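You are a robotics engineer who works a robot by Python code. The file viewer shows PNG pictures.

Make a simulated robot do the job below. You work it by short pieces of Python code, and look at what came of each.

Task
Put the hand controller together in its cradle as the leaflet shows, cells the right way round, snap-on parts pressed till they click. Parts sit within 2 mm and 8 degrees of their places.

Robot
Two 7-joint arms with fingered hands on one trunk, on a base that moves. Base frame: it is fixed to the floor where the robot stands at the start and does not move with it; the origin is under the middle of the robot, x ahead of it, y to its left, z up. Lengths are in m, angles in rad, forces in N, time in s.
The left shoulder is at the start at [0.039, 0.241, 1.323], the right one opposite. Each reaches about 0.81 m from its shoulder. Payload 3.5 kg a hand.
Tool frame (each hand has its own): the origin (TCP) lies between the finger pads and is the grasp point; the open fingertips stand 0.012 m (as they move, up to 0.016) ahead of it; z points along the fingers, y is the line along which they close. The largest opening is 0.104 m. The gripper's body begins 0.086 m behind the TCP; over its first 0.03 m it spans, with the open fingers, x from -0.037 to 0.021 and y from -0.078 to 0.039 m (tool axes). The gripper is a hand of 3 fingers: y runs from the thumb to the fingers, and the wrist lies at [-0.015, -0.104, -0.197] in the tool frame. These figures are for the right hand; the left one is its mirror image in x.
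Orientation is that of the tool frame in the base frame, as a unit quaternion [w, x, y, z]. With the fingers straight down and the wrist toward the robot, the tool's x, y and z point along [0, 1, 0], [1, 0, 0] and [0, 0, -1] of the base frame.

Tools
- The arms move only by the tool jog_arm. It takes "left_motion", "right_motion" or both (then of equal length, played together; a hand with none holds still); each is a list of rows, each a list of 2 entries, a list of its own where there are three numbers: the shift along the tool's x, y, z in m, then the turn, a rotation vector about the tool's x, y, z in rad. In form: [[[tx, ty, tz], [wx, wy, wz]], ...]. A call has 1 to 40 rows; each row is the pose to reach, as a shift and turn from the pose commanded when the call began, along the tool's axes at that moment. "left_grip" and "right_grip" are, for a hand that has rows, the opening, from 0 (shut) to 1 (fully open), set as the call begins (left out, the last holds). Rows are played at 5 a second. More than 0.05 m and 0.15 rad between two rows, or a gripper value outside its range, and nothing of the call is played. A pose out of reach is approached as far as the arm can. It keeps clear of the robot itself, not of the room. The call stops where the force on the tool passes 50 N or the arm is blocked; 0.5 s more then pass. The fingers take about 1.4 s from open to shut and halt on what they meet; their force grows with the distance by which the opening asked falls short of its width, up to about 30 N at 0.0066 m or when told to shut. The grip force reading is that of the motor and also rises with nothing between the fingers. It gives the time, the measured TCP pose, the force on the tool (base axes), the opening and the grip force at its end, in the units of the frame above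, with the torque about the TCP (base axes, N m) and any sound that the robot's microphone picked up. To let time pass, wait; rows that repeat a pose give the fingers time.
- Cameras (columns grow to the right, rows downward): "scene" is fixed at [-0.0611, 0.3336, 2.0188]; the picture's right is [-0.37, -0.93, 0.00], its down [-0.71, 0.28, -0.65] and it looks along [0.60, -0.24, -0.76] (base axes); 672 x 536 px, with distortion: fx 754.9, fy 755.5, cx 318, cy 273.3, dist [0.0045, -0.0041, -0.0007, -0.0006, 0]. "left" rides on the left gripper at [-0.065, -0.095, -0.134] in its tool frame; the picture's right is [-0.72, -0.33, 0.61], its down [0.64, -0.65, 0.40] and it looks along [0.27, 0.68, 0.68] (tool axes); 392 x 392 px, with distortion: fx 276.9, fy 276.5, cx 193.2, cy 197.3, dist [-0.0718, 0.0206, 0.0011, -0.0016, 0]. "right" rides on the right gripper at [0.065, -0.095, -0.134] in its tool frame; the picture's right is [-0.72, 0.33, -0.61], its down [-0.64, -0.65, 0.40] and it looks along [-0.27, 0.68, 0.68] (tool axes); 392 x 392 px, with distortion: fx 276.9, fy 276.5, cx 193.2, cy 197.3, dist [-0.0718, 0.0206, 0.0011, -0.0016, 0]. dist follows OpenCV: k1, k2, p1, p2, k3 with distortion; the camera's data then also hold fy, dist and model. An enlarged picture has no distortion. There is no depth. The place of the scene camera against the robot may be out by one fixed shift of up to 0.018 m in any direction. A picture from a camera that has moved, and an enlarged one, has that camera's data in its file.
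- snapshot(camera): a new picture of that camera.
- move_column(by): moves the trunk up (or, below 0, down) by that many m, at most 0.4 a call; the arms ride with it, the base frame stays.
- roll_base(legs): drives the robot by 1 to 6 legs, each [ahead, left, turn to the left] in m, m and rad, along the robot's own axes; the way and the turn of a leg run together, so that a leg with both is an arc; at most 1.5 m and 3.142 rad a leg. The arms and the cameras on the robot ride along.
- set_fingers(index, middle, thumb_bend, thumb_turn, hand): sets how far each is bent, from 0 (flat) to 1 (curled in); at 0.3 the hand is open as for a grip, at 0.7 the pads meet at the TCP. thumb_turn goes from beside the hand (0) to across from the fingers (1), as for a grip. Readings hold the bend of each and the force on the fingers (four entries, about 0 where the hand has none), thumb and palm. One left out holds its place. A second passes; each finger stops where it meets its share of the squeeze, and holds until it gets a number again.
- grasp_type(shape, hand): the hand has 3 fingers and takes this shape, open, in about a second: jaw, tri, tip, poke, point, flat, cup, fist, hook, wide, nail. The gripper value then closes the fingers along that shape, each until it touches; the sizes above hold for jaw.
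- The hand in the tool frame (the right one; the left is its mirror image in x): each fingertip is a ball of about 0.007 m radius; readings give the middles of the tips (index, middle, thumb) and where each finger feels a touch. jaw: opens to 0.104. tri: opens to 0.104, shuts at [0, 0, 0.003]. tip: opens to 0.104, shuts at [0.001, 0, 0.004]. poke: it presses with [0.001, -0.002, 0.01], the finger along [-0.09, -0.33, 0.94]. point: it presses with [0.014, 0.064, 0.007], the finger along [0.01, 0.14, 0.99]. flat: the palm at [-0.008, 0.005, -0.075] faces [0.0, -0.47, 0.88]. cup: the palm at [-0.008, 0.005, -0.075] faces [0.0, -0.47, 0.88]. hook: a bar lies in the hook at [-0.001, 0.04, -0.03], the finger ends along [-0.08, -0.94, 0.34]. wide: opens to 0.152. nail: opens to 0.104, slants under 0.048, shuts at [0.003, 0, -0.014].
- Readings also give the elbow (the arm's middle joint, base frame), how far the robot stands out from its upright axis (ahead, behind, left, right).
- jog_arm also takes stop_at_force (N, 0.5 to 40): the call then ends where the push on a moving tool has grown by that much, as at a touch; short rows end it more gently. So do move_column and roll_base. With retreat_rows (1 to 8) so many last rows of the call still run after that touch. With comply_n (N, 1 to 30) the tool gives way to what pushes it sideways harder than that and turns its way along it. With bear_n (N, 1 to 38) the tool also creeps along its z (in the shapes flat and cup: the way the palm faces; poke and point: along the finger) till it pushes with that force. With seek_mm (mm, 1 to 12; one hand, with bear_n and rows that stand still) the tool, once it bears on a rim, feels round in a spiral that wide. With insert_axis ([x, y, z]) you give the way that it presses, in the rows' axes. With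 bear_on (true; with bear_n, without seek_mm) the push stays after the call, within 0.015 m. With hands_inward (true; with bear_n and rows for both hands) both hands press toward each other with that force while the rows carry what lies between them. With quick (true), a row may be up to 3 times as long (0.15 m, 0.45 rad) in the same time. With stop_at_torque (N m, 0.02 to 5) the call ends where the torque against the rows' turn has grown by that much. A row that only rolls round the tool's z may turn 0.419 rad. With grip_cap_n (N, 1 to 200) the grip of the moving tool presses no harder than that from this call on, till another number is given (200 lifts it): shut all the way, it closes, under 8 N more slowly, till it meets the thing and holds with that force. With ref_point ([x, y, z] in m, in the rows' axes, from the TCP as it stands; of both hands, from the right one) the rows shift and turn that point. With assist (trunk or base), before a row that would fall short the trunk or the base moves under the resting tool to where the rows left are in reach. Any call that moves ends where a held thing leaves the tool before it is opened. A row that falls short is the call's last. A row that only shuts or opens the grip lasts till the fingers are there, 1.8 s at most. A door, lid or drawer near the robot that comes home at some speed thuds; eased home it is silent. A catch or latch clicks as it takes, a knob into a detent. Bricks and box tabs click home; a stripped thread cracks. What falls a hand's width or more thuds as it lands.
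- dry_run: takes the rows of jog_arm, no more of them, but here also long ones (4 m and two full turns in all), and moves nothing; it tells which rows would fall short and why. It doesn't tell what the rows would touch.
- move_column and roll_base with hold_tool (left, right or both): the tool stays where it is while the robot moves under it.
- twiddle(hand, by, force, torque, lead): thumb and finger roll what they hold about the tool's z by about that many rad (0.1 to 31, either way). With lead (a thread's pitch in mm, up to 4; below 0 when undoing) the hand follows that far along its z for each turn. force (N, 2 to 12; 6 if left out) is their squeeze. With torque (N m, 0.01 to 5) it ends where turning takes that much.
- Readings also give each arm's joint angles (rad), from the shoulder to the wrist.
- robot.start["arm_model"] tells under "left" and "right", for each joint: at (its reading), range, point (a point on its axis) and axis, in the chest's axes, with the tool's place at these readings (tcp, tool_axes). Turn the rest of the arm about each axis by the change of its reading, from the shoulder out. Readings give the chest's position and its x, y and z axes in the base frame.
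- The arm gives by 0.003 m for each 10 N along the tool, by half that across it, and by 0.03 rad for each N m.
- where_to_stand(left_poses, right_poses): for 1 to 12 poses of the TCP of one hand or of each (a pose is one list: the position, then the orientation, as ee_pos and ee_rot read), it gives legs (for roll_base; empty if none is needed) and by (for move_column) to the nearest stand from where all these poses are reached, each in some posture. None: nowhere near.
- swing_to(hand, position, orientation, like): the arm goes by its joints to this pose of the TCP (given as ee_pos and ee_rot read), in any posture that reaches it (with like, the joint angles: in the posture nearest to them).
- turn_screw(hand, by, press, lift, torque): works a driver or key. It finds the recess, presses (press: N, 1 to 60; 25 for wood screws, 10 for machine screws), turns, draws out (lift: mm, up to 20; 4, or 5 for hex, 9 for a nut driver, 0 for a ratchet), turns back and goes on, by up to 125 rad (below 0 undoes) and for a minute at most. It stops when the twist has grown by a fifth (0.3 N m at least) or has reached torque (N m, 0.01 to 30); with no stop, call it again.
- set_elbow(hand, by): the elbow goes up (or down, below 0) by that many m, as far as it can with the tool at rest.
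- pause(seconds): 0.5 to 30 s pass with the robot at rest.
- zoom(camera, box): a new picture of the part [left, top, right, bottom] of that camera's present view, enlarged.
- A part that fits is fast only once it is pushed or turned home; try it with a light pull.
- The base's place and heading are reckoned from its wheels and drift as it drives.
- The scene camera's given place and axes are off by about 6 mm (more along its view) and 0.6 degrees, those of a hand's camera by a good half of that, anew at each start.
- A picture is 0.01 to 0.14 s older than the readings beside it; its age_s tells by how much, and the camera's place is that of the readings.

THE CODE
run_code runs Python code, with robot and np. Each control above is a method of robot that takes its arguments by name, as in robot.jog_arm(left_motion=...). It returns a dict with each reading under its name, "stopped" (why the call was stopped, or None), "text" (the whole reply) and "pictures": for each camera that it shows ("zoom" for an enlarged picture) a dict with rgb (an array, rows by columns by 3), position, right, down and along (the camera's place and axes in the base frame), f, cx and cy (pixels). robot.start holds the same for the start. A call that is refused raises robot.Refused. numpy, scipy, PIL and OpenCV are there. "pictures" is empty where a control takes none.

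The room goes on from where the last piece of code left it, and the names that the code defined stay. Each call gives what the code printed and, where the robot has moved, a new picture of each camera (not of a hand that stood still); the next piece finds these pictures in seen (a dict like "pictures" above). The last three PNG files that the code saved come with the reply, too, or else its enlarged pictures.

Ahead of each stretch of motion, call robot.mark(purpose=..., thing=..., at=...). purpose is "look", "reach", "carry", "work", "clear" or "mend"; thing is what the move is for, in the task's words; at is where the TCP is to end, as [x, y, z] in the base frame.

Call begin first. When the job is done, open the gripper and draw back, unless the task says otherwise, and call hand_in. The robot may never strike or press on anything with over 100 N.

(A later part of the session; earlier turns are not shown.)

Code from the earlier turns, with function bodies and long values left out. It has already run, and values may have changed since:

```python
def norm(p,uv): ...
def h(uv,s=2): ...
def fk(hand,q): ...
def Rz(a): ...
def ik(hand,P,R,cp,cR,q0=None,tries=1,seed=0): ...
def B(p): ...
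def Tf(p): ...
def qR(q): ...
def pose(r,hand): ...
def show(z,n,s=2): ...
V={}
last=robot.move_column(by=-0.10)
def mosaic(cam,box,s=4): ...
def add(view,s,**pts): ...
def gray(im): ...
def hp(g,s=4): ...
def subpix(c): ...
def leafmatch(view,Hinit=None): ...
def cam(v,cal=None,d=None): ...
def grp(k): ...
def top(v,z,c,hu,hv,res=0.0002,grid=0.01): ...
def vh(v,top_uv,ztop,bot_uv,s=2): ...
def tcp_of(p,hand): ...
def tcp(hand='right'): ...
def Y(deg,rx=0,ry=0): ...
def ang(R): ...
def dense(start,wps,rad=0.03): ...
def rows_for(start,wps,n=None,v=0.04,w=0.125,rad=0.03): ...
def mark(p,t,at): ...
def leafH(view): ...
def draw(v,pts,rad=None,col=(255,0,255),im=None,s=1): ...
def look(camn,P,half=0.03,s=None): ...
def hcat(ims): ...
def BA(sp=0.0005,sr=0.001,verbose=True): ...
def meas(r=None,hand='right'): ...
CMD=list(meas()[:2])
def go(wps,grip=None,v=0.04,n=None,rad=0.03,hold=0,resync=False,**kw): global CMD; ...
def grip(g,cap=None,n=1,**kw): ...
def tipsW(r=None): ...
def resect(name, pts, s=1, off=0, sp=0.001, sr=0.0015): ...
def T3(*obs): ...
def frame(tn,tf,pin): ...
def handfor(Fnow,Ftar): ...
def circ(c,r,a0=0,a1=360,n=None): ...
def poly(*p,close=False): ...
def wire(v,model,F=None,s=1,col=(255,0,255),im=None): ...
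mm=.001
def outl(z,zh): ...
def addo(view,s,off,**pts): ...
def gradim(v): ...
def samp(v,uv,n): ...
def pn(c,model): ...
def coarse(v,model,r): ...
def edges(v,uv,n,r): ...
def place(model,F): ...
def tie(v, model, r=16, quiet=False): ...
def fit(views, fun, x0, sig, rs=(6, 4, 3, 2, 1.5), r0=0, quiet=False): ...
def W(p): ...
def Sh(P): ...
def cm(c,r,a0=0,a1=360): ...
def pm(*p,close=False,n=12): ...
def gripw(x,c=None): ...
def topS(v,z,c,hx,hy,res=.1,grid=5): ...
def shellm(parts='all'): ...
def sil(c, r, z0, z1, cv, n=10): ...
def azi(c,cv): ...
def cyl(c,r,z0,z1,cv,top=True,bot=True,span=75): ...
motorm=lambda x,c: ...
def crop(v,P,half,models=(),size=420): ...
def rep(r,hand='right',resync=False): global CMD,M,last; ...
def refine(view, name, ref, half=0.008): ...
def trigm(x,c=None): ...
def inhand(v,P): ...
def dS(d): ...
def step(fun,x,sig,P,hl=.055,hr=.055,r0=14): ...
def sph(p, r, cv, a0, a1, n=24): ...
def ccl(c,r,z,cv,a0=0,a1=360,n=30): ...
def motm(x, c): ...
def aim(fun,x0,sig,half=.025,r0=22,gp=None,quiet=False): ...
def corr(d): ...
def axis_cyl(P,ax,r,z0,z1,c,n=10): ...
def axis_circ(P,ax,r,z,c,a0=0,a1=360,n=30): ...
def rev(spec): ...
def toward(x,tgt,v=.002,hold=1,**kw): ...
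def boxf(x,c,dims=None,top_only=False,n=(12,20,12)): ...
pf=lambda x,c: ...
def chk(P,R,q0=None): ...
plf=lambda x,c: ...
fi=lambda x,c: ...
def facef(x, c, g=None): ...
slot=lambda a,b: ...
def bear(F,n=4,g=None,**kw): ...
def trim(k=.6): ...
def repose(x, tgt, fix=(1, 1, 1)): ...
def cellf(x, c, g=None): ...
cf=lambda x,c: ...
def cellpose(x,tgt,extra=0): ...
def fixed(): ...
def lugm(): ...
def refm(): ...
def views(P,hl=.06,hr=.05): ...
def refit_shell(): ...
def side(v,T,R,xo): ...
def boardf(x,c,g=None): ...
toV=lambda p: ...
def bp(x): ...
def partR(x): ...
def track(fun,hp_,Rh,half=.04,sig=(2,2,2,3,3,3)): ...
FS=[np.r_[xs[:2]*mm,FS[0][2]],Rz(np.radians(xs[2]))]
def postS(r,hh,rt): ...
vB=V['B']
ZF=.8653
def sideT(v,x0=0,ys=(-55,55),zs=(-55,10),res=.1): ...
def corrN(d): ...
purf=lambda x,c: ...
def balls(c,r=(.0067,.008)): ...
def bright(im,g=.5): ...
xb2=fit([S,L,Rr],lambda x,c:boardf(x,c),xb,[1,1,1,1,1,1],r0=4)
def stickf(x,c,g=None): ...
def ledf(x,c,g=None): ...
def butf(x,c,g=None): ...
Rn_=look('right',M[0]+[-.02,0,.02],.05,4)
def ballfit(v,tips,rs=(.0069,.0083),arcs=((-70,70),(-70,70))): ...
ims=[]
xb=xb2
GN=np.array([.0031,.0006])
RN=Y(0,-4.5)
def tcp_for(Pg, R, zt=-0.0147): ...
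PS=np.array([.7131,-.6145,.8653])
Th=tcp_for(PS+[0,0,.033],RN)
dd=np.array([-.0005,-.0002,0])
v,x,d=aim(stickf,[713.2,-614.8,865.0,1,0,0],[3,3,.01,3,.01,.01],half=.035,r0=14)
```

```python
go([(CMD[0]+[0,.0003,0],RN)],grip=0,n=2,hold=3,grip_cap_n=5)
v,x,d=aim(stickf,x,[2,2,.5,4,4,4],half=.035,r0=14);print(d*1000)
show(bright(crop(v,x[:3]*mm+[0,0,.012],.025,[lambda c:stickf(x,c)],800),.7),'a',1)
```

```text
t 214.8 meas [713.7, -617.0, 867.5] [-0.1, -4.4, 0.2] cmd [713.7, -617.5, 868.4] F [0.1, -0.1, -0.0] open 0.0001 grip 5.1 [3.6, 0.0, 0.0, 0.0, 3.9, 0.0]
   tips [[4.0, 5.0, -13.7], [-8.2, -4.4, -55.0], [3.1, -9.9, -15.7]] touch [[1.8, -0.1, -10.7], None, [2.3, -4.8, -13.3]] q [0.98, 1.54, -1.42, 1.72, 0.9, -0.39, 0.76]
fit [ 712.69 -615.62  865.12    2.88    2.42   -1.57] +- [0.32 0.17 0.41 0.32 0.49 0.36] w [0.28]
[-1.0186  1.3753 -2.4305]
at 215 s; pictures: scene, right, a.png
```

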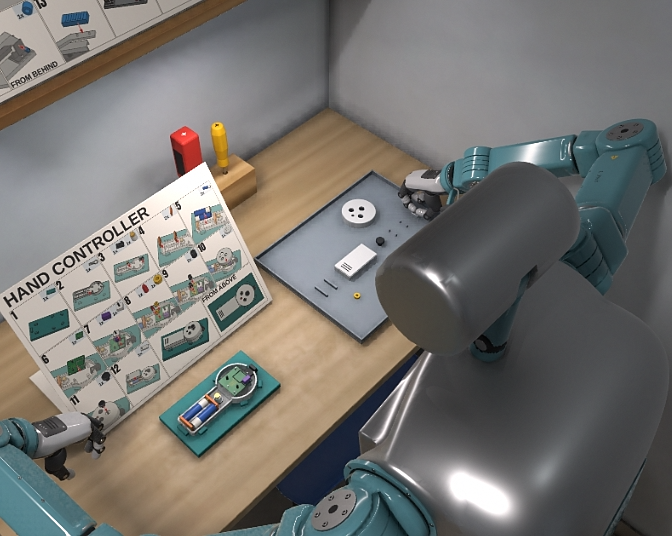

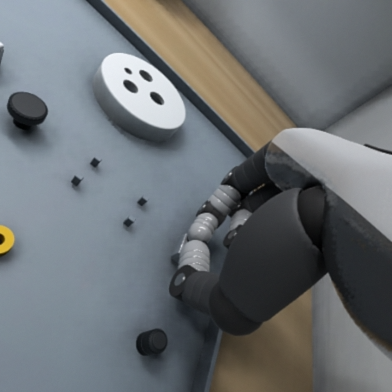

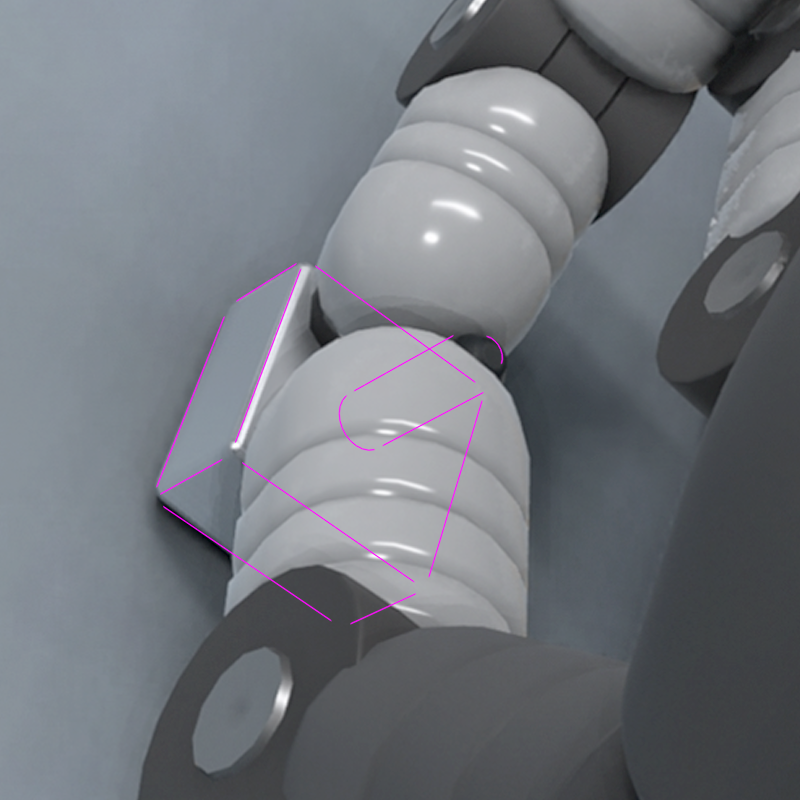

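```python
TS=(8.58,-.4,16.66)
offS=np.array([-.0028,.002,-.0024])
mark('carry','stick module',W(TS)-offS)
go([(CMD[0]+[0,0,.024],RN)],v=.008,rad=.002)
v,x,d=aim(stickf,np.r_[x[:2],x[2]+24,x[3:]],[2,2,1,4,4,4],half=.035,r0=14);print(d*1000)
show(bright(crop(v,x[:3]*mm+[0,0,.012],.025,[lambda c:stickf(x,c)],800),.7),'a',1)
```

```text
t 216.4 meas [713.8, -617.1, 891.3] [-0.1, -4.4, 0.3] cmd [713.7, -617.5, 892.4] F [1.0, -0.5, 0.5] open 0.0001 grip 4.5 [3.6, 0.0, 0.1, 0.1, 3.6, 0.0]
   tips [[4.0, 5.0, -13.7], [-8.6, -2.8, -56.8], [2.1, -10.0, -16.0]] touch [[1.6, 0.1, -11.8], None, [1.2, -4.7, -12.7]] q [1.01, 1.58, -1.38, 1.77, 0.99, -0.44, 0.68]
fit [ 712.23 -615.52  889.55    4.29    1.52   -0.67] +- [0.47 0.25 0.59 0.42 0.58 0.42] w [0.22]
[-1.5248  1.6059 -1.7485]
at 216 s; pictures: scene, right, a.png
```

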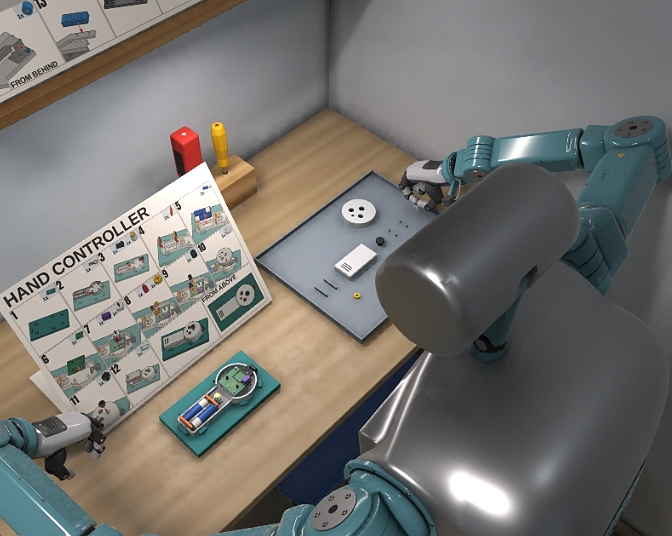

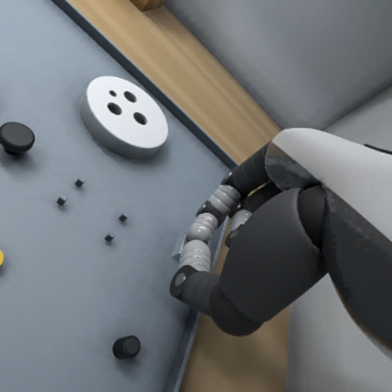

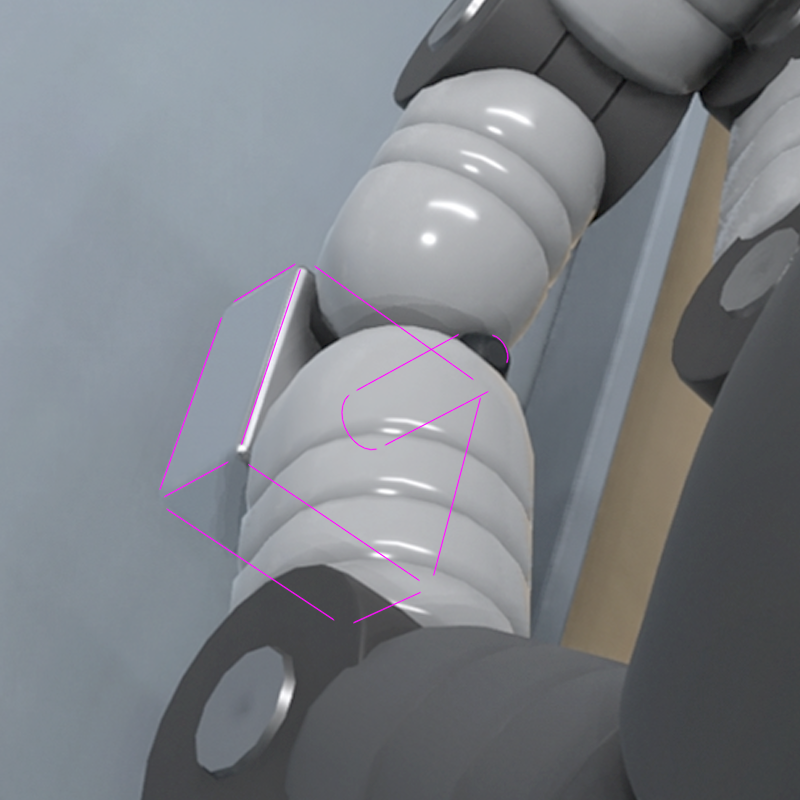

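```python
offS=np.array([-.003,.001,-.002])
Tq=W(TS)+[0,0,.015]-offS
RS=Y(-2,-4.5)
go([(np.array([.705,-.58,.93]),RN),(Tq+[0,-.03,.025],RS),(Tq+[0,0,.01],RS),(Tq,RS)],v=.035,rad=.02,hold=1)
x0=np.r_[(M[0]+offS)*1000,2,0,0]
L,Rr,x=step(stickf,x0,[2,2,2,4,4,4],W(TS)+[0,0,.015])
P=x[:3]*mm+[0,0,.005]
railsf=lambda:place(pm((2,-10.95,18.2),(18.2,-10.95,18.2),(18.2,-20.65,18.2),(2,-20.65,18.2),close=True)+pm((-.5,8.65,18.2),(17.7,8.65,18.2),(17.7,-9.55,18.2),(-.5,-9.55,18.2),close=True),FS)
rails=railsf()
show(hcat([bright(crop(v,P,.03,[lambda c:stickf(x,c),rails],700),.8) for v in (L,Rr)]),'a',1)
```

```text
t 220.6 meas [677.7, -77.9, 908.5] [-1.8, -4.5, 0.1] cmd [677.2, -77.7, 907.3] F [1.1, -0.6, -0.3] open 0.0001 grip 5.0 [4.0, 0.0, 0.0, 0.0, 4.1, 0.1]
   tips [[3.1, 3.7, -13.8], [-8.6, -2.8, -56.8], [2.1, -10.1, -14.5]] touch [[0.7, -0.6, -10.2], None, [1.3, -4.1, -12.3]] q [1.2, 0.14, -1.51, 1.79, 0.38, -1.75, 1.64]
tie right [ 3. -1.] q 0.43 d [ 0.8 -0.2 -0.3 -0.3 -0.3 -0.4] rms 0.60
fit [674.61 -75.26 906.73  -0.43   0.67   1.12] +- [0.11 0.08 0.1  0.56 0.54 0.46] w [0.25, 0.16]
  in shell [ 7.12  0.02 33.13]
at 221 s; pictures: scene, right, a.png
```

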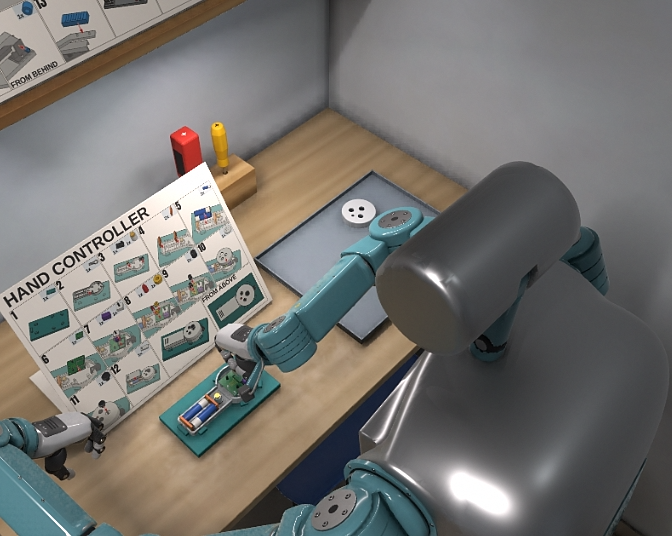

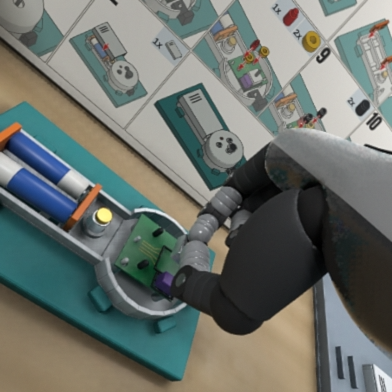

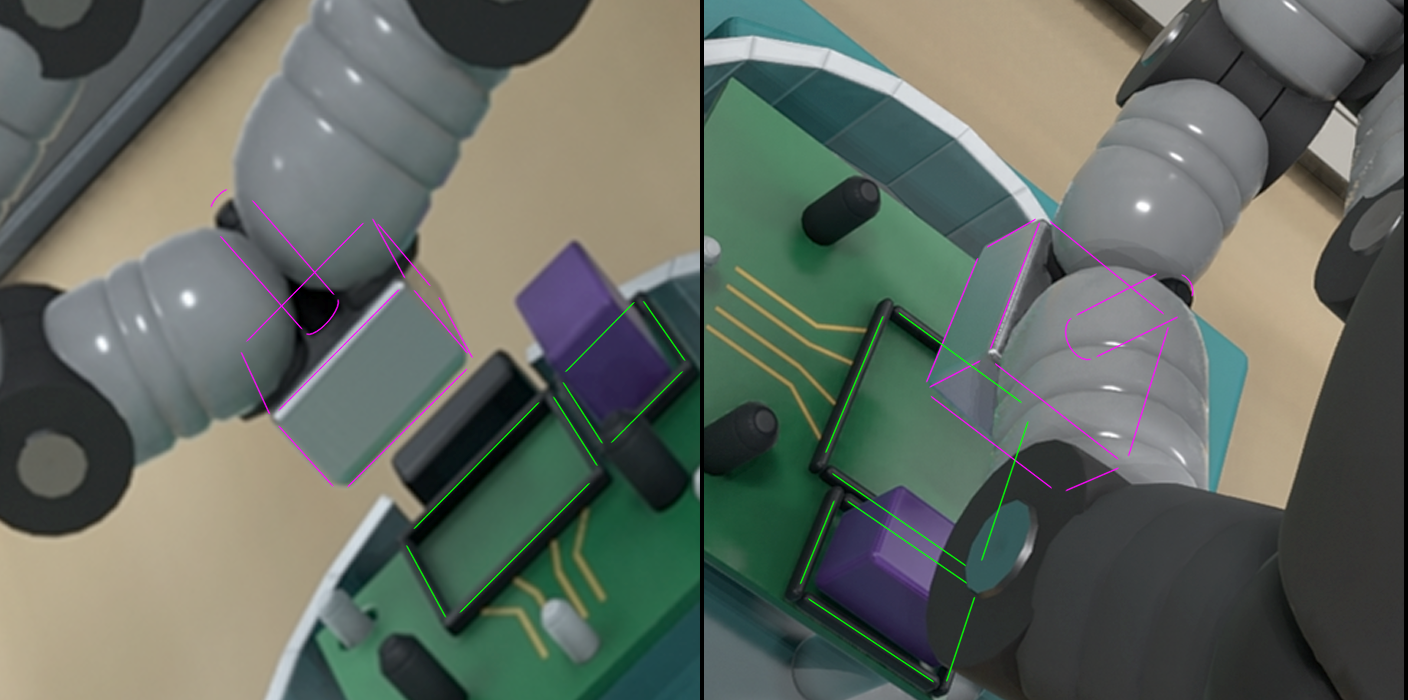

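```python
tgt=(8.6,-.4,20.8)
Pn,Rn=repose(x,tgt,fix=(0,0,0))
Rn=Rz(np.radians(.6))@CMD[1];Pn=CMD[0]+W(tgt)-x[:3]*mm
go([(np.r_[Pn[:2],Pn[2]+.005],Rn),(Pn,Rn)],v=.004,rad=.002,hold=1)
x0=np.r_[W(tgt)*1000,.2,.5,1]
L,Rr,x=step(stickf,x0,[2,2,2,3,4,4],W(TS)+[0,0,.008],r0=10)
P=x[:3]*mm+[0,0,.004]
show(hcat([bright(crop(v,P,.022,[lambda c:stickf(x,c),rails],700),.8) for v in (L,Rr)]),'a',1)
```

```text
t 222.1 meas [676.2, -79.3, 895.9] [-1.3, -4.5, 0.2] cmd [676.8, -79.2, 894.9] F [-0.3, -0.4, 0.3] open 0.0001 grip 4.8 [4.0, 0.1, 0.0, 0.0, 4.0, 0.0]
   tips [[3.1, 3.7, -13.8], [-8.6, -2.8, -56.8], [2.1, -10.1, -14.5]] touch [[1.0, 0.0, -10.7], None, [1.9, -4.4, -11.9]] q [1.18, 0.14, -1.53, 1.78, 0.35, -1.72, 1.64]
tie right [ 4. -1.] q 0.43 d [ 0.8  0.3  0.1  1.9 -0.4 -0.7] rms 0.67
fit [672.83 -76.27 894.28  -0.29   0.42   1.03] +- [0.1  0.07 0.1  0.43 0.57 0.45] w [0.26, 0.19]
  in shell [ 8.11 -1.76 20.68]
at 222 s; pictures: scene, right, a.png
```

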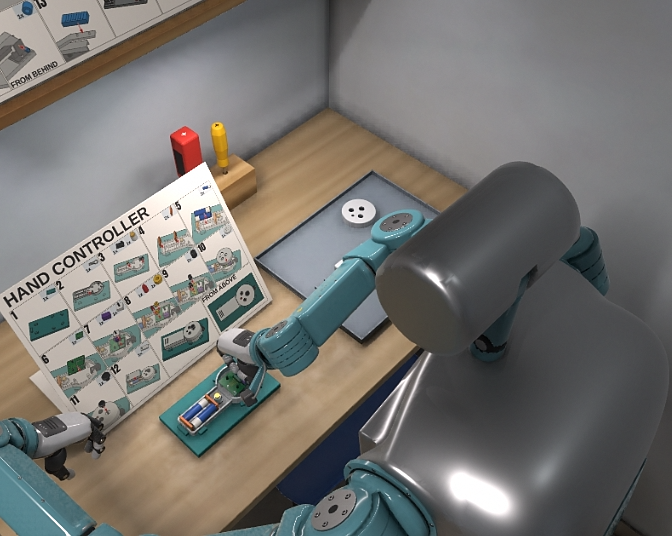

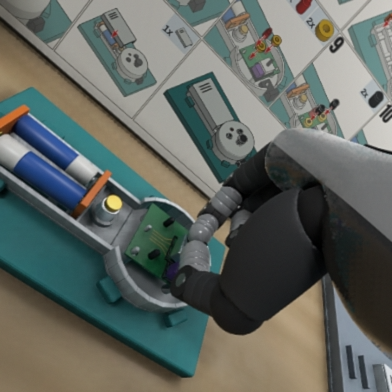

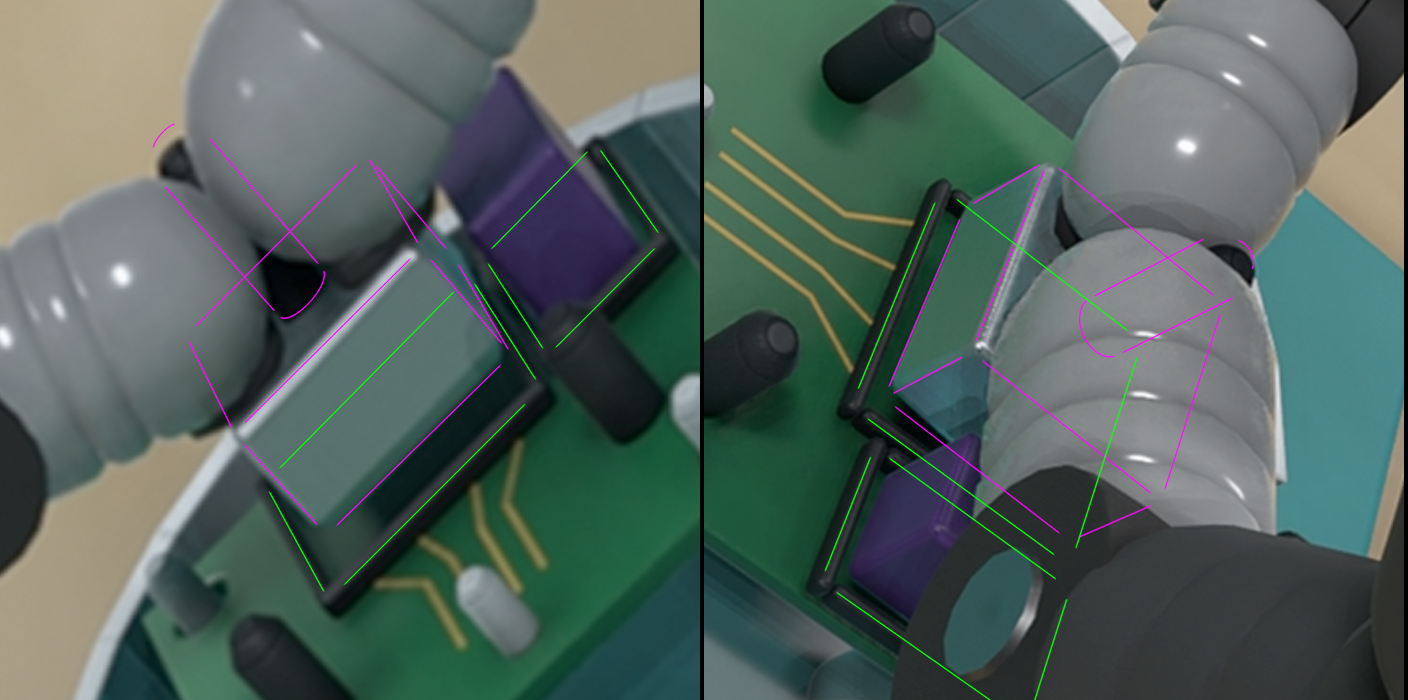

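```python
x=toward(x,(8.6,-.4,19.7))
L,Rr,x=step(stickf,x,[2,2,2,3,4,4],W(TS)+[0,0,.008],r0=8)
P=x[:3]*mm+[0,0,.004]
show(hcat([bright(crop(v,P,.02,[lambda c:stickf(x,c),rails],700),.8) for v in (L,Rr)]),'a',1)
```

```text
t 222.8 meas [677.2, -80.6, 896.2] [-1.3, -4.5, 0.2] cmd [678.2, -79.7, 893.9] F [0.3, 0.9, -1.0] open 0.0001 grip 5.4 [4.1, 0.0, 0.1, 0.0, 4.1, 0.0]
   tips [[3.1, 3.7, -13.8], [-8.6, -2.8, -56.8], [2.1, -10.1, -14.5]] touch [[0.3, 0.4, -10.2], None, [1.2, -4.9, -12.4]] q [1.18, 0.15, -1.52, 1.78, 0.35, -1.72, 1.64]
tie right [8. 2.] q 0.41 d [ 0.7  0.9 -0.9  0.4 -0.1  1.3] rms 0.53
fit [674.4  -77.3  894.13  -0.28   1.27   0.99] +- [0.12 0.07 0.11 0.48 0.59 0.45] w [0.24, 0.2]
  in shell [ 9.15 -0.21 20.53]
at 223 s; pictures: scene, a.png
```

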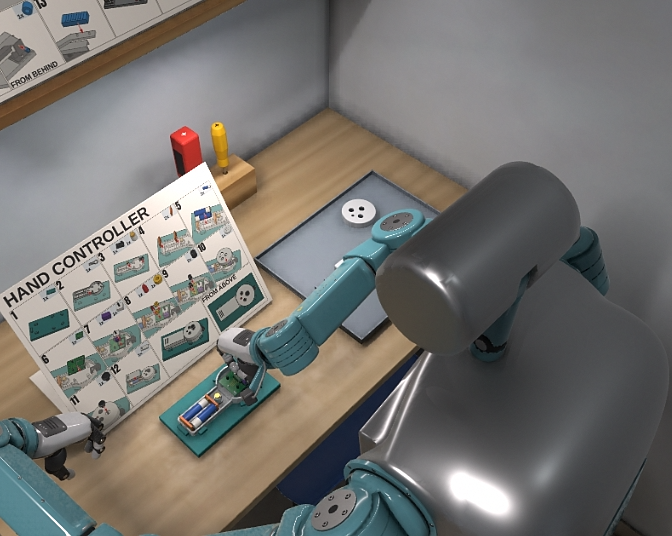

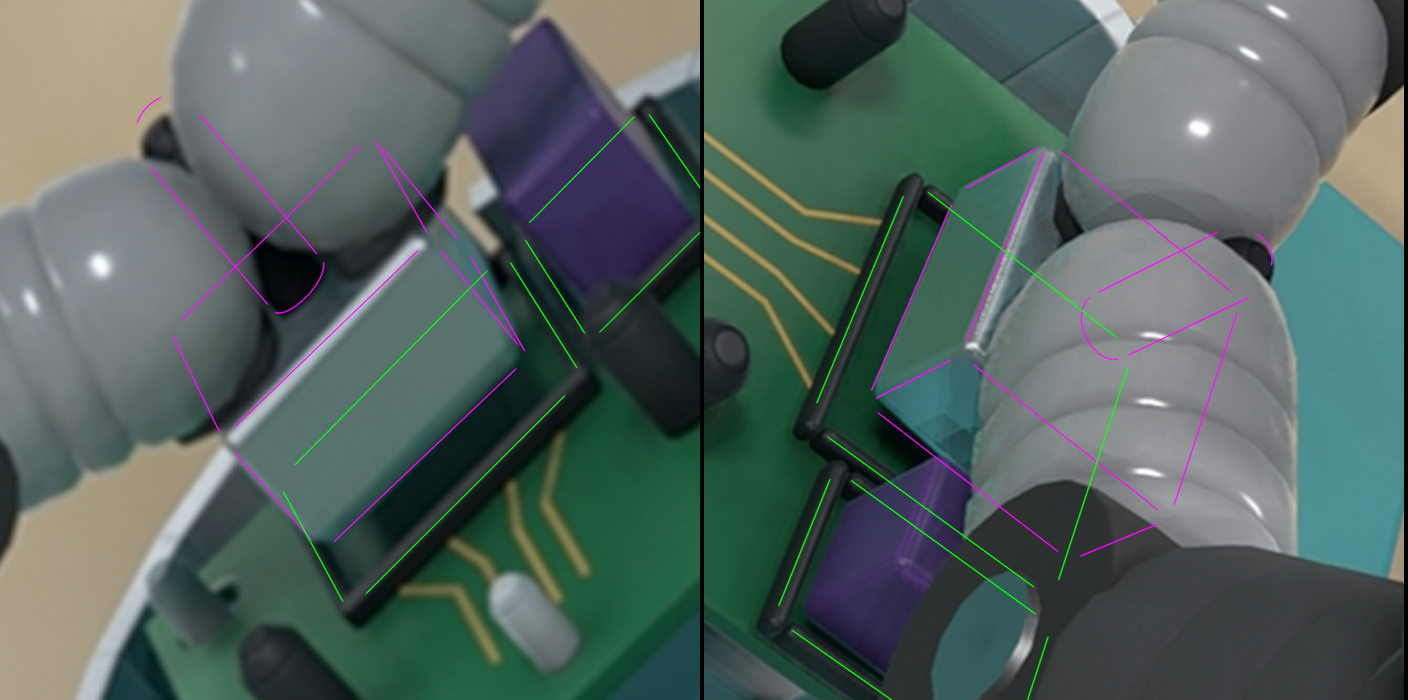

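```python
mark('work','stick module',CMD[0]-[0,0,.002])
x=toward(x,(8.75,-.3,19.3),hold=0)
bear(4,5)
L,Rr,x=step(stickf,np.r_[x[:2],x[2]-1,x[3:]],[2,2,2,3,4,4],W(TS)+[0,0,.008],r0=8)
P=x[:3]*mm+[0,0,.004]
show(hcat([bright(crop(v,P,.02,[lambda c:stickf(x,c),rails],700),.8) for v in (L,Rr)]),'a',1)
```

```text
t 223.4 meas [678.1, -79.3, 893.7] [-1.3, -4.5, 0.2] cmd [678.1, -79.3, 892.7] F [0.6, -0.1, 0.5] open 0.0001 grip 5.4 [4.1, 0.1, 0.1, 0.0, 4.4, 0.1]
   tips [[3.1, 3.7, -13.8], [-8.6, -2.8, -56.8], [2.1, -10.1, -14.5]] touch [[0.5, 0.1, -11.2], None, [1.1, -4.9, -11.1]] q [1.18, 0.15, -1.53, 1.77, 0.35, -1.71, 1.64]
t 224.7 meas [678.4, -79.7, 892.0] [-1.3, -4.6, 0.2] cmd [678.1, -79.3, 892.7] F [-0.0, -0.2, 2.5] open 0.0001 grip 4.5 [4.8, 0.1, 0.0, 0.0, 9.5, 0.0]
   tips [[3.1, 3.7, -13.8], [-8.6, -2.8, -56.8], [3.0, -9.8, -14.6]] touch [[0.7, -0.8, -10.5], None, [1.8, -7.4, -11.5]] q [1.18, 0.14, -1.53, 1.77, 0.35, -1.71, 1.64]
   >> heard: snap
tie right [5. 2.] q 0.41 d [ 0.6 -0.1 -0.2 -2.  -0.1  1.1] rms 0.59
fit [674.79 -77.01 890.63  -1.59  -0.6    2.03] +- [0.1  0.07 0.09 0.48 0.61 0.45] w [0.36, 0.17]
  in shell [ 8.87  0.19 17.03]
at 225 s; pictures: scene, right, a.png
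```

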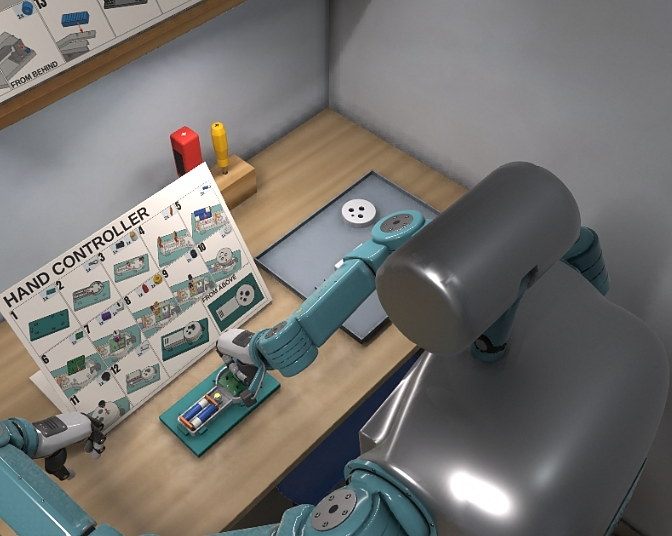

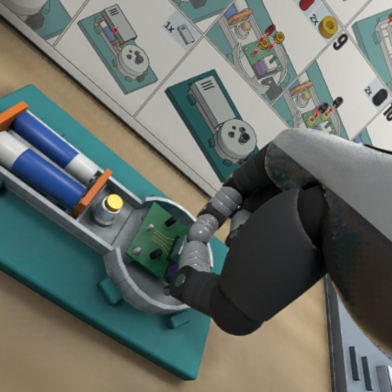

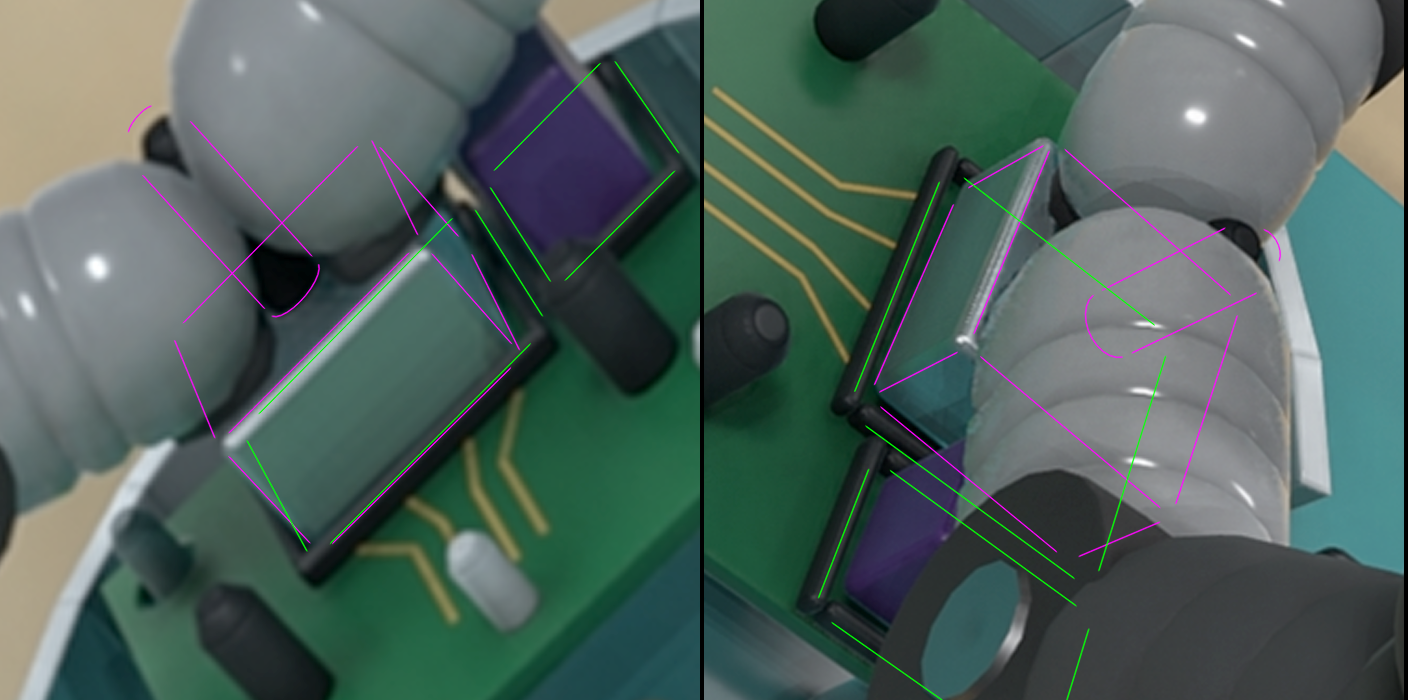

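```python
mark('clear','stick module',M[0]+[0,-.01,.035])
CMD[0]=M[0].copy()
go([(CMD[0]+[0,0,.0008],CMD[1])],grip=.2,n=1,hold=2)
go([(CMD[0]+[0,0,.02],CMD[1]),(CMD[0]+[0,-.02,.036],Y(3))],v=.014,rad=.006)
L,Rr,x=step(stickf,x,[2,2,2,3,4,4],W(TS)+[0,0,.008],r0=8)
S=look('scene',W((-10,0,17)),.06,6);S['d']=np.zeros(6);tie(S,refm(),6)
x=fit([L,Rr,S],stickf,x,[2,2,2,3,4,4],r0=4);print(Sh(x[:3]*mm));XST=x
XPU=fit([L,Rr,S],purf,np.r_[W((9.9,-15.8,17.3))*1000,-1,0,0],[2,2,2,3,4,4],r0=4);print(Sh(XPU[:3]*mm))
xb=fit([S,L,Rr],lambda x,c:boardf(x,c),xb,[1,1,1,1,1,1],r0=4);print(Sh(xb[:3]*mm))
PO={}
for k,p,r,hh,rt in [('F',(-9.4,12.7),2.1,8.3,1.2),('N',(-9.4,-13.4),2.1,8.3,1.2),('L',(-19.3,-.3),1.3,5.5,.7)]:
    PO[k]=fit([S,L,Rr],postS(r,hh,rt),[*p,hh],[1,1,1],r0=4)
P=W((0,0,22))
show(hcat([bright(crop(v,P,.03,[lambda c:stickf(XST,c),lambda c:purf(XPU,c)],620),.8) for v in (L,Rr,S)]),'a',1)
```

```text
t 227.0 meas [677.0, -78.4, 893.4] [-1.3, -4.4, 0.3] cmd [678.4, -79.7, 892.8] F [0.5, -0.1, 4.4] open 0.0275 grip 0.0 [0.0, 0.0, 0.0, 0.0, 4.6, 0.1]
   tips [[3.0, 18.3, -12.8], [-8.6, -3.7, -46.3], [1.9, -23.9, -16.0]] touch [None, None, [0.4, -24.4, -8.3]] q [1.18, 0.14, -1.52, 1.77, 0.35, -1.71, 1.63]
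t 228.9 meas [677.3, -99.4, 927.5] [2.9, 0.0, 0.3] cmd [678.4, -99.7, 928.8] F [0.0, -0.7, 0.0] open 0.0223 grip 0.0 [0.1, 0.1, 0.0, 0.0, 0.0, 0.0]
   tips [[3.0, 18.3, -12.8], [-8.6, -3.7, -46.3], [3.3, -19.3, -15.1]] touch [] q [1.22, 0.23, -1.43, 1.87, 0.49, -1.71, 1.51]
tie right [4. 5.] q 0.50 d [ 0.4  0.6 -0.1 -0.9 -1.3  2.7] rms 0.54
fit [674.71 -76.35 890.94  -1.82  -1.19   1.49] +- [0.07 0.07 0.06 0.41 0.42 0.34] w [0.56, 0.31]
  in shell [ 8.21  0.11 17.34]
tie scene [0. 0.] q 0.90 d [-0.1  0.2  0.3 -0.3  0.   0.6] rms 0.63
fit [674.69 -76.34 890.93  -2.08  -1.38   1.63] +- [0.07 0.06 0.06 0.36 0.4  0.33] w [0.57, 0.31, 0.33]
[ 8.2009  0.0988 17.3319]
fit [659.37 -78.34 891.19  -1.26  -1.69   0.21] +- [0.08 0.04 0.07 0.42 0.58 0.36] w [0.54, 0.47, 0.55]
[ 10.0725 -15.2398  17.5906]
fit [674.87 -65.73 890.24   0.21   0.3   -0.07] +- [0.03 0.03 0.04 0.06 0.12 0.11] w [0.5, 0.55, 0.43]
[-2.413   0.3666 16.6439]
fit [-9.37 13.45  8.53] +- [0.04 0.06 0.11] w [0.8, 0.61, 0.68]
fit [ -9.48 -12.64   8.34] +- [0.04 0.06 0.13] w [0.76, 0.65, 0.59]
fit [-19.37   0.59   5.51] +- [0.05 0.05 0.11] w [0.48, 0.61, 0.57]
at 229 s; pictures: scene, right, a.png
```

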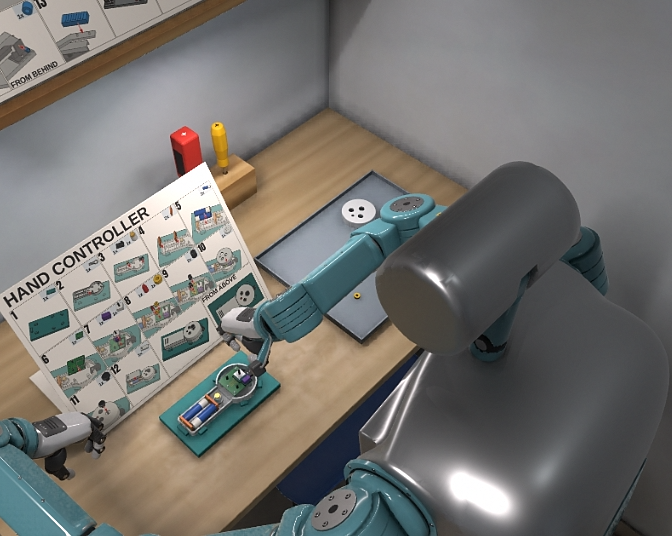

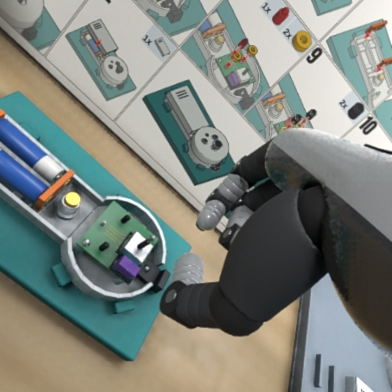

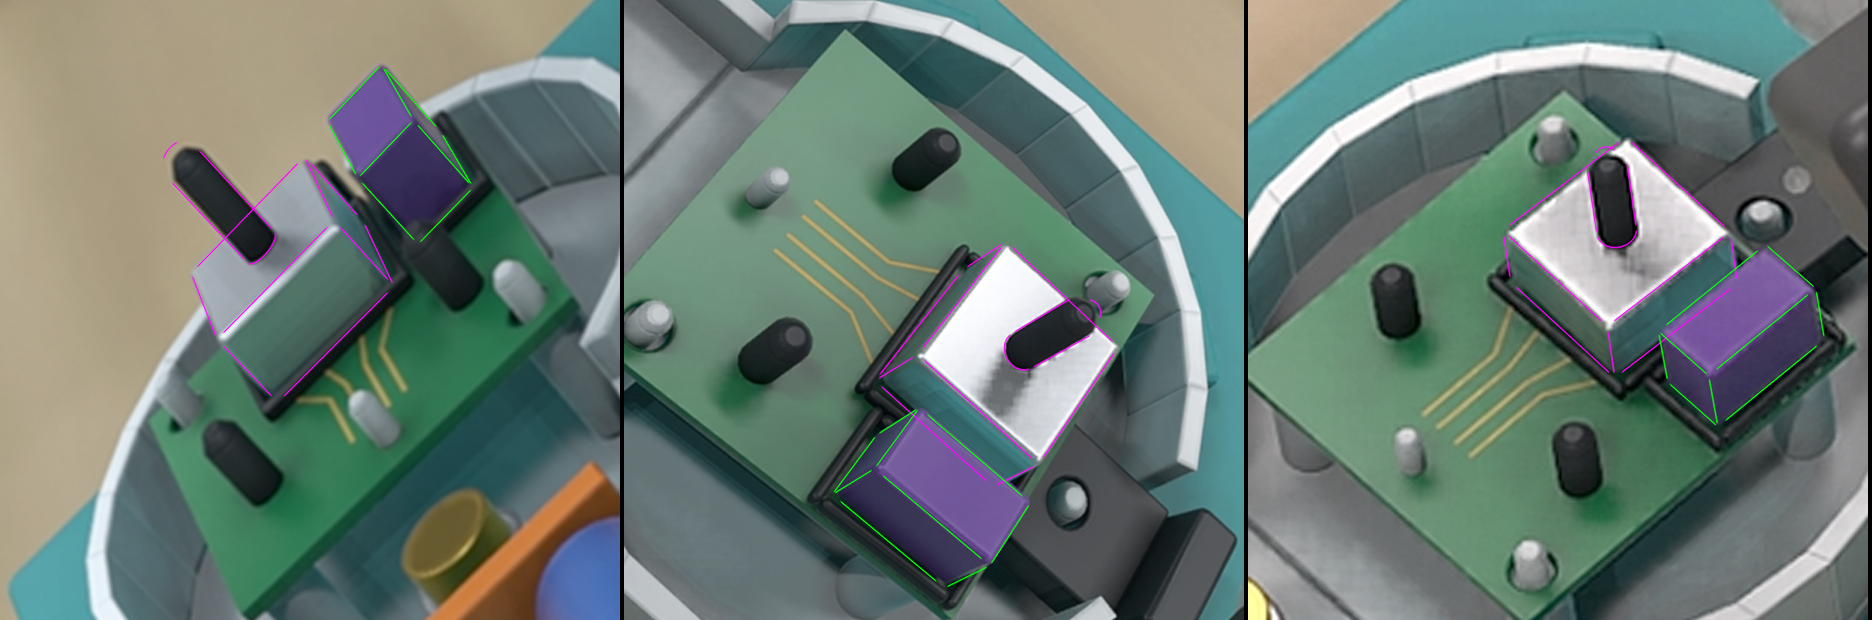

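```python
EXTRA=[np.array(l) for l in boardf(xb,None)][:4]
def ringf(x,c,g=None):
    ro,ri,hh=g if g is not None else RG
    return rev([('c',ro,hh,180),('c',ri,hh,180),('c',ro,0.1,75),('s',ro,.4,hh-.4)])(x,c)
for vv,p,r0 in [(V['C'],(655.7,-363.5),8),(vB,(654,-531.3),8),(V['R17'],(653,-534),30),(V['R21'],(655.5,-533),20)]:
    xr=fit([vv],lambda x,c:ringf(x[:5],c,x[5:]),[*p,865.2,0,0,6,2.5,5.4],[3,3,.01,.01,.01,.5,.5,1],r0=r0)
for P_,R_ in [((.6557,-.3635,.86),Y(25)),((.655,-.533,.86),Y(25)),((.655,-.533,.86),Y(-30)),(W((-9.4,13,20)),Y(100)),(W((-9.4,-13,20)),Y(25)),((.613,-.531,.865),Y(0)),((.654,-.614,.865),Y(0))]:
    print(chk(P_,R_))
show(top(V['A'],ZF,(.68,-.36),.08,.06,res=.0002),'a',1)
S=look('scene',np.array([.68,-.35,.87]),.06,6);show(top(S,ZF,(.68,-.36),.08,.06,res=.0002),'b',1)
```

```text
fit [ 655.87 -363.48  865.2     0.     -0.      5.93    2.6     5.25] +- [0.16 0.19 0.01 0.01 0.01 0.08 0.1  0.33] w [0.86]
fit [ 654.51 -532.66  865.2    -0.     -0.      5.93    2.59    5.3 ] +- [0.16 0.22 0.01 0.01 0.01 0.08 0.11 0.31] w [0.91]
fit [ 654.11 -535.61  865.2     0.      0.      6.01    2.64    5.16] +- [0.12 0.04 0.01 0.01 0.01 0.04 0.05 0.24] w [0.86]
fit [ 656.14 -533.92  865.2    -0.     -0.      6.02    2.68    5.25] +- [0.21 0.06 0.01 0.01 0.01 0.04 0.03 0.32] w [0.59]
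(np.float64(0.0), array([ 0.67,  1.19, -1.06,  2.19,  0.59, -0.9 ,  0.79]), array([ 0.408, -0.643,  1.118]))
(np.float64(0.0), array([ 0.95,  1.58, -1.43,  1.93,  1.22, -0.37,  0.17]), array([ 0.349, -0.679,  1.21 ]))
(np.float64(0.0), array([ 1.04,  1.44, -1.53,  2.15,  0.44, -1.14,  1.73]), array([ 0.381, -0.67 ,  1.185]))
(np.float64(0.0), array([ 1.38,  0.25, -1.55,  1.32,  1.71, -0.92, -0.74]), array([ 0.589, -0.402,  1.134]))
(np.float64(0.0), array([ 1.21,  0.23, -1.52,  1.82,  0.5 , -1.41,  1.25]), array([ 0.571, -0.397,  1.089]))
(np.float64(0.0), array([ 1.04,  1.67, -1.63,  2.22,  0.39, -0.64,  1.3 ]), array([ 0.325, -0.683,  1.224]))
(np.float64(0.0), array([ 1.05,  1.67, -1.56,  1.89,  0.85, -0.41,  0.82]), array([ 0.328, -0.683,  1.225]))
at 229 s; pictures: a.png, b.png
```

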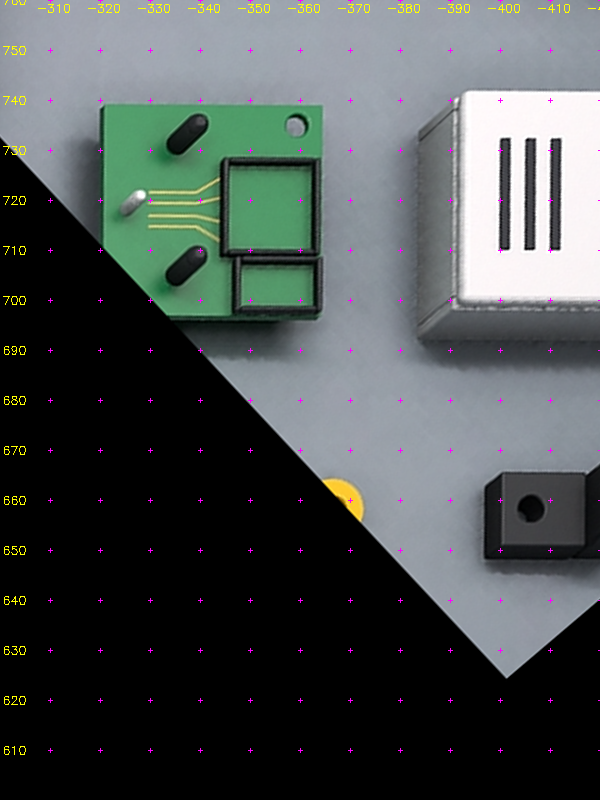

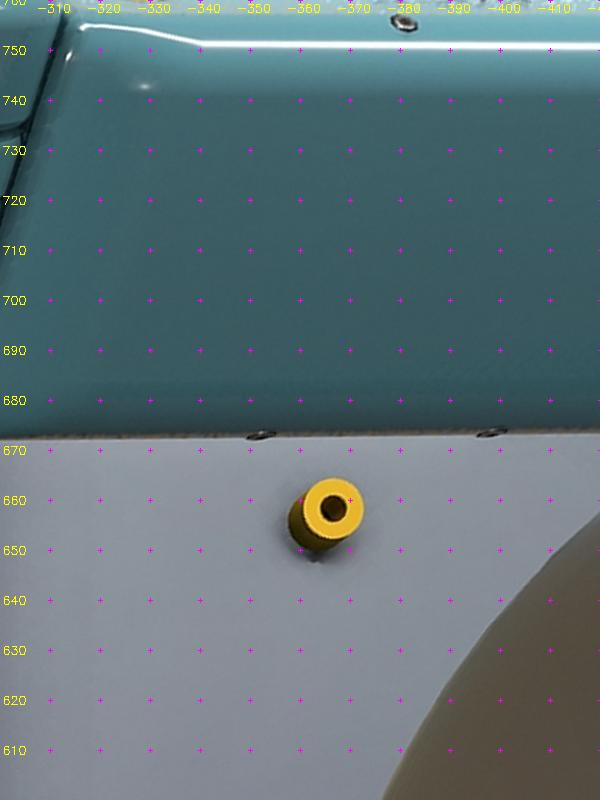

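```python
RG=(6.0,2.62,5.25)
Lt=look('left',np.array([.68,-.35,.868]),.06);Lt['d']=L['d']
show(top(Lt,ZF,(.68,-.35),.07,.06,res=.0002),'a',1)
v=look('right',np.array([.70,-.34,.868]),.06,4);show(top(v,ZF,(.68,-.35),.07,.06,res=.0002),'b',1)
```

```text
at 229 s; pictures: a.png, b.png
```

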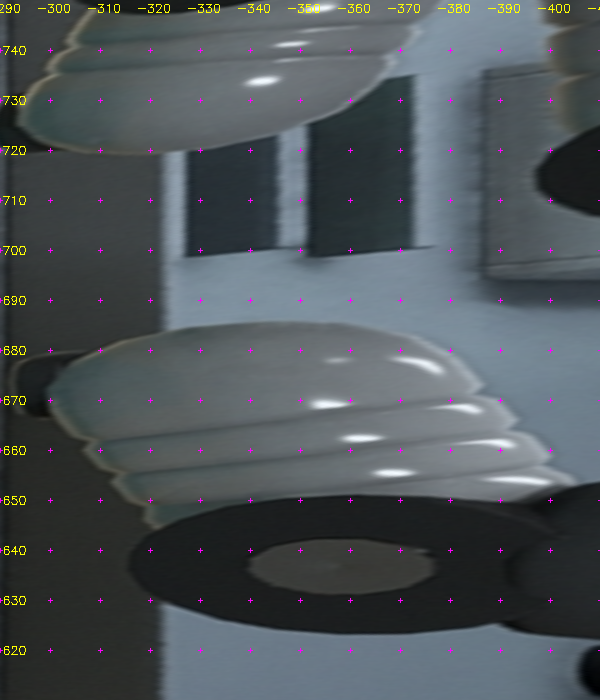

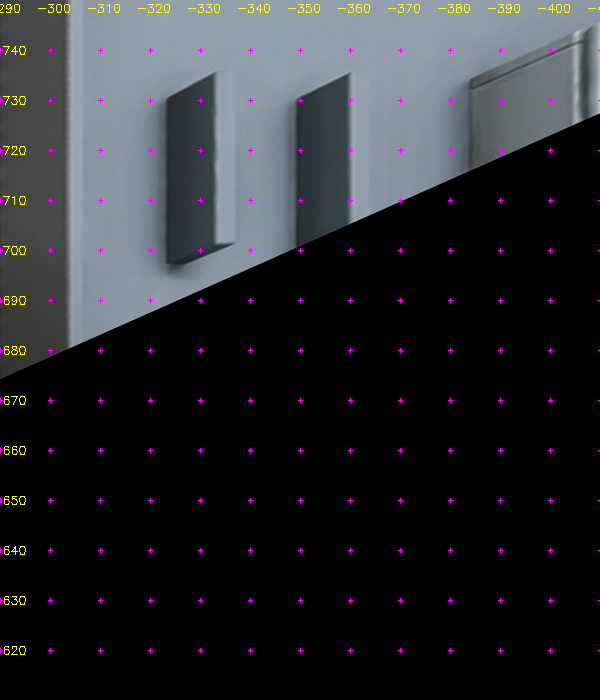

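```python
PR=np.array([.6565,-.3642,.8651]);RR=Y(38)
GN=np.array([.0028,.0006])
mark('reach','yellow ring',tcp_for(PR+[0,0,.0072],RR))
Th=tcp_for(PR+[0,0,.023],RR);print(chk(Th,RR))
trim(.6)
go([(np.array([.66,-.32,.915]),Y(32)),(Th+[0,0,.012],RR),(Th,RR)],grip=.19,v=.04,rad=.02,hold=1)
v,x,d=aim(ringf,[*(PR*1000),0,0],[3,3,.01,.01,.01],half=.035);print(d*1000)
print('to go',(tcp_for(x[:3]*mm+[0,0,.0072],M[1])-M[0])*1000)
show(crop(v,x[:3]*mm+[0,0,.008],.03,[lambda c:ringf(x,c)],800),'a',1)
```

```text
(np.float64(0.0), array([ 1.06,  1.28, -1.44,  2.14,  0.84, -0.69,  0.53]), array([ 0.421, -0.651,  1.16 ]))
t 231.4 meas [659.4, -367.2, 872.3] [38.1, 0.1, 0.0] cmd [657.8, -366.8, 873.4] F [0.3, 0.1, 0.5] open 0.0205 grip 0.0 [0.1, 0.0, 0.1, 0.0, 0.1, 0.1]
   tips [[2.7, 17.8, -14.3], [-8.6, -3.7, -46.3], [3.0, -18.0, -14.7]] touch [] q [1.12, 1.28, -1.5, 2.13, 0.84, -0.67, 0.54]
fit [ 658.31 -363.93  865.1    -0.      0.  ] +- [0.04 0.03 0.01 0.01 0.01] w [0.52]
[-1.0864  3.2439 -7.1627]
to go [  0.1526   0.6575 -14.6618]
at 231 s; pictures: scene, right, a.png
```

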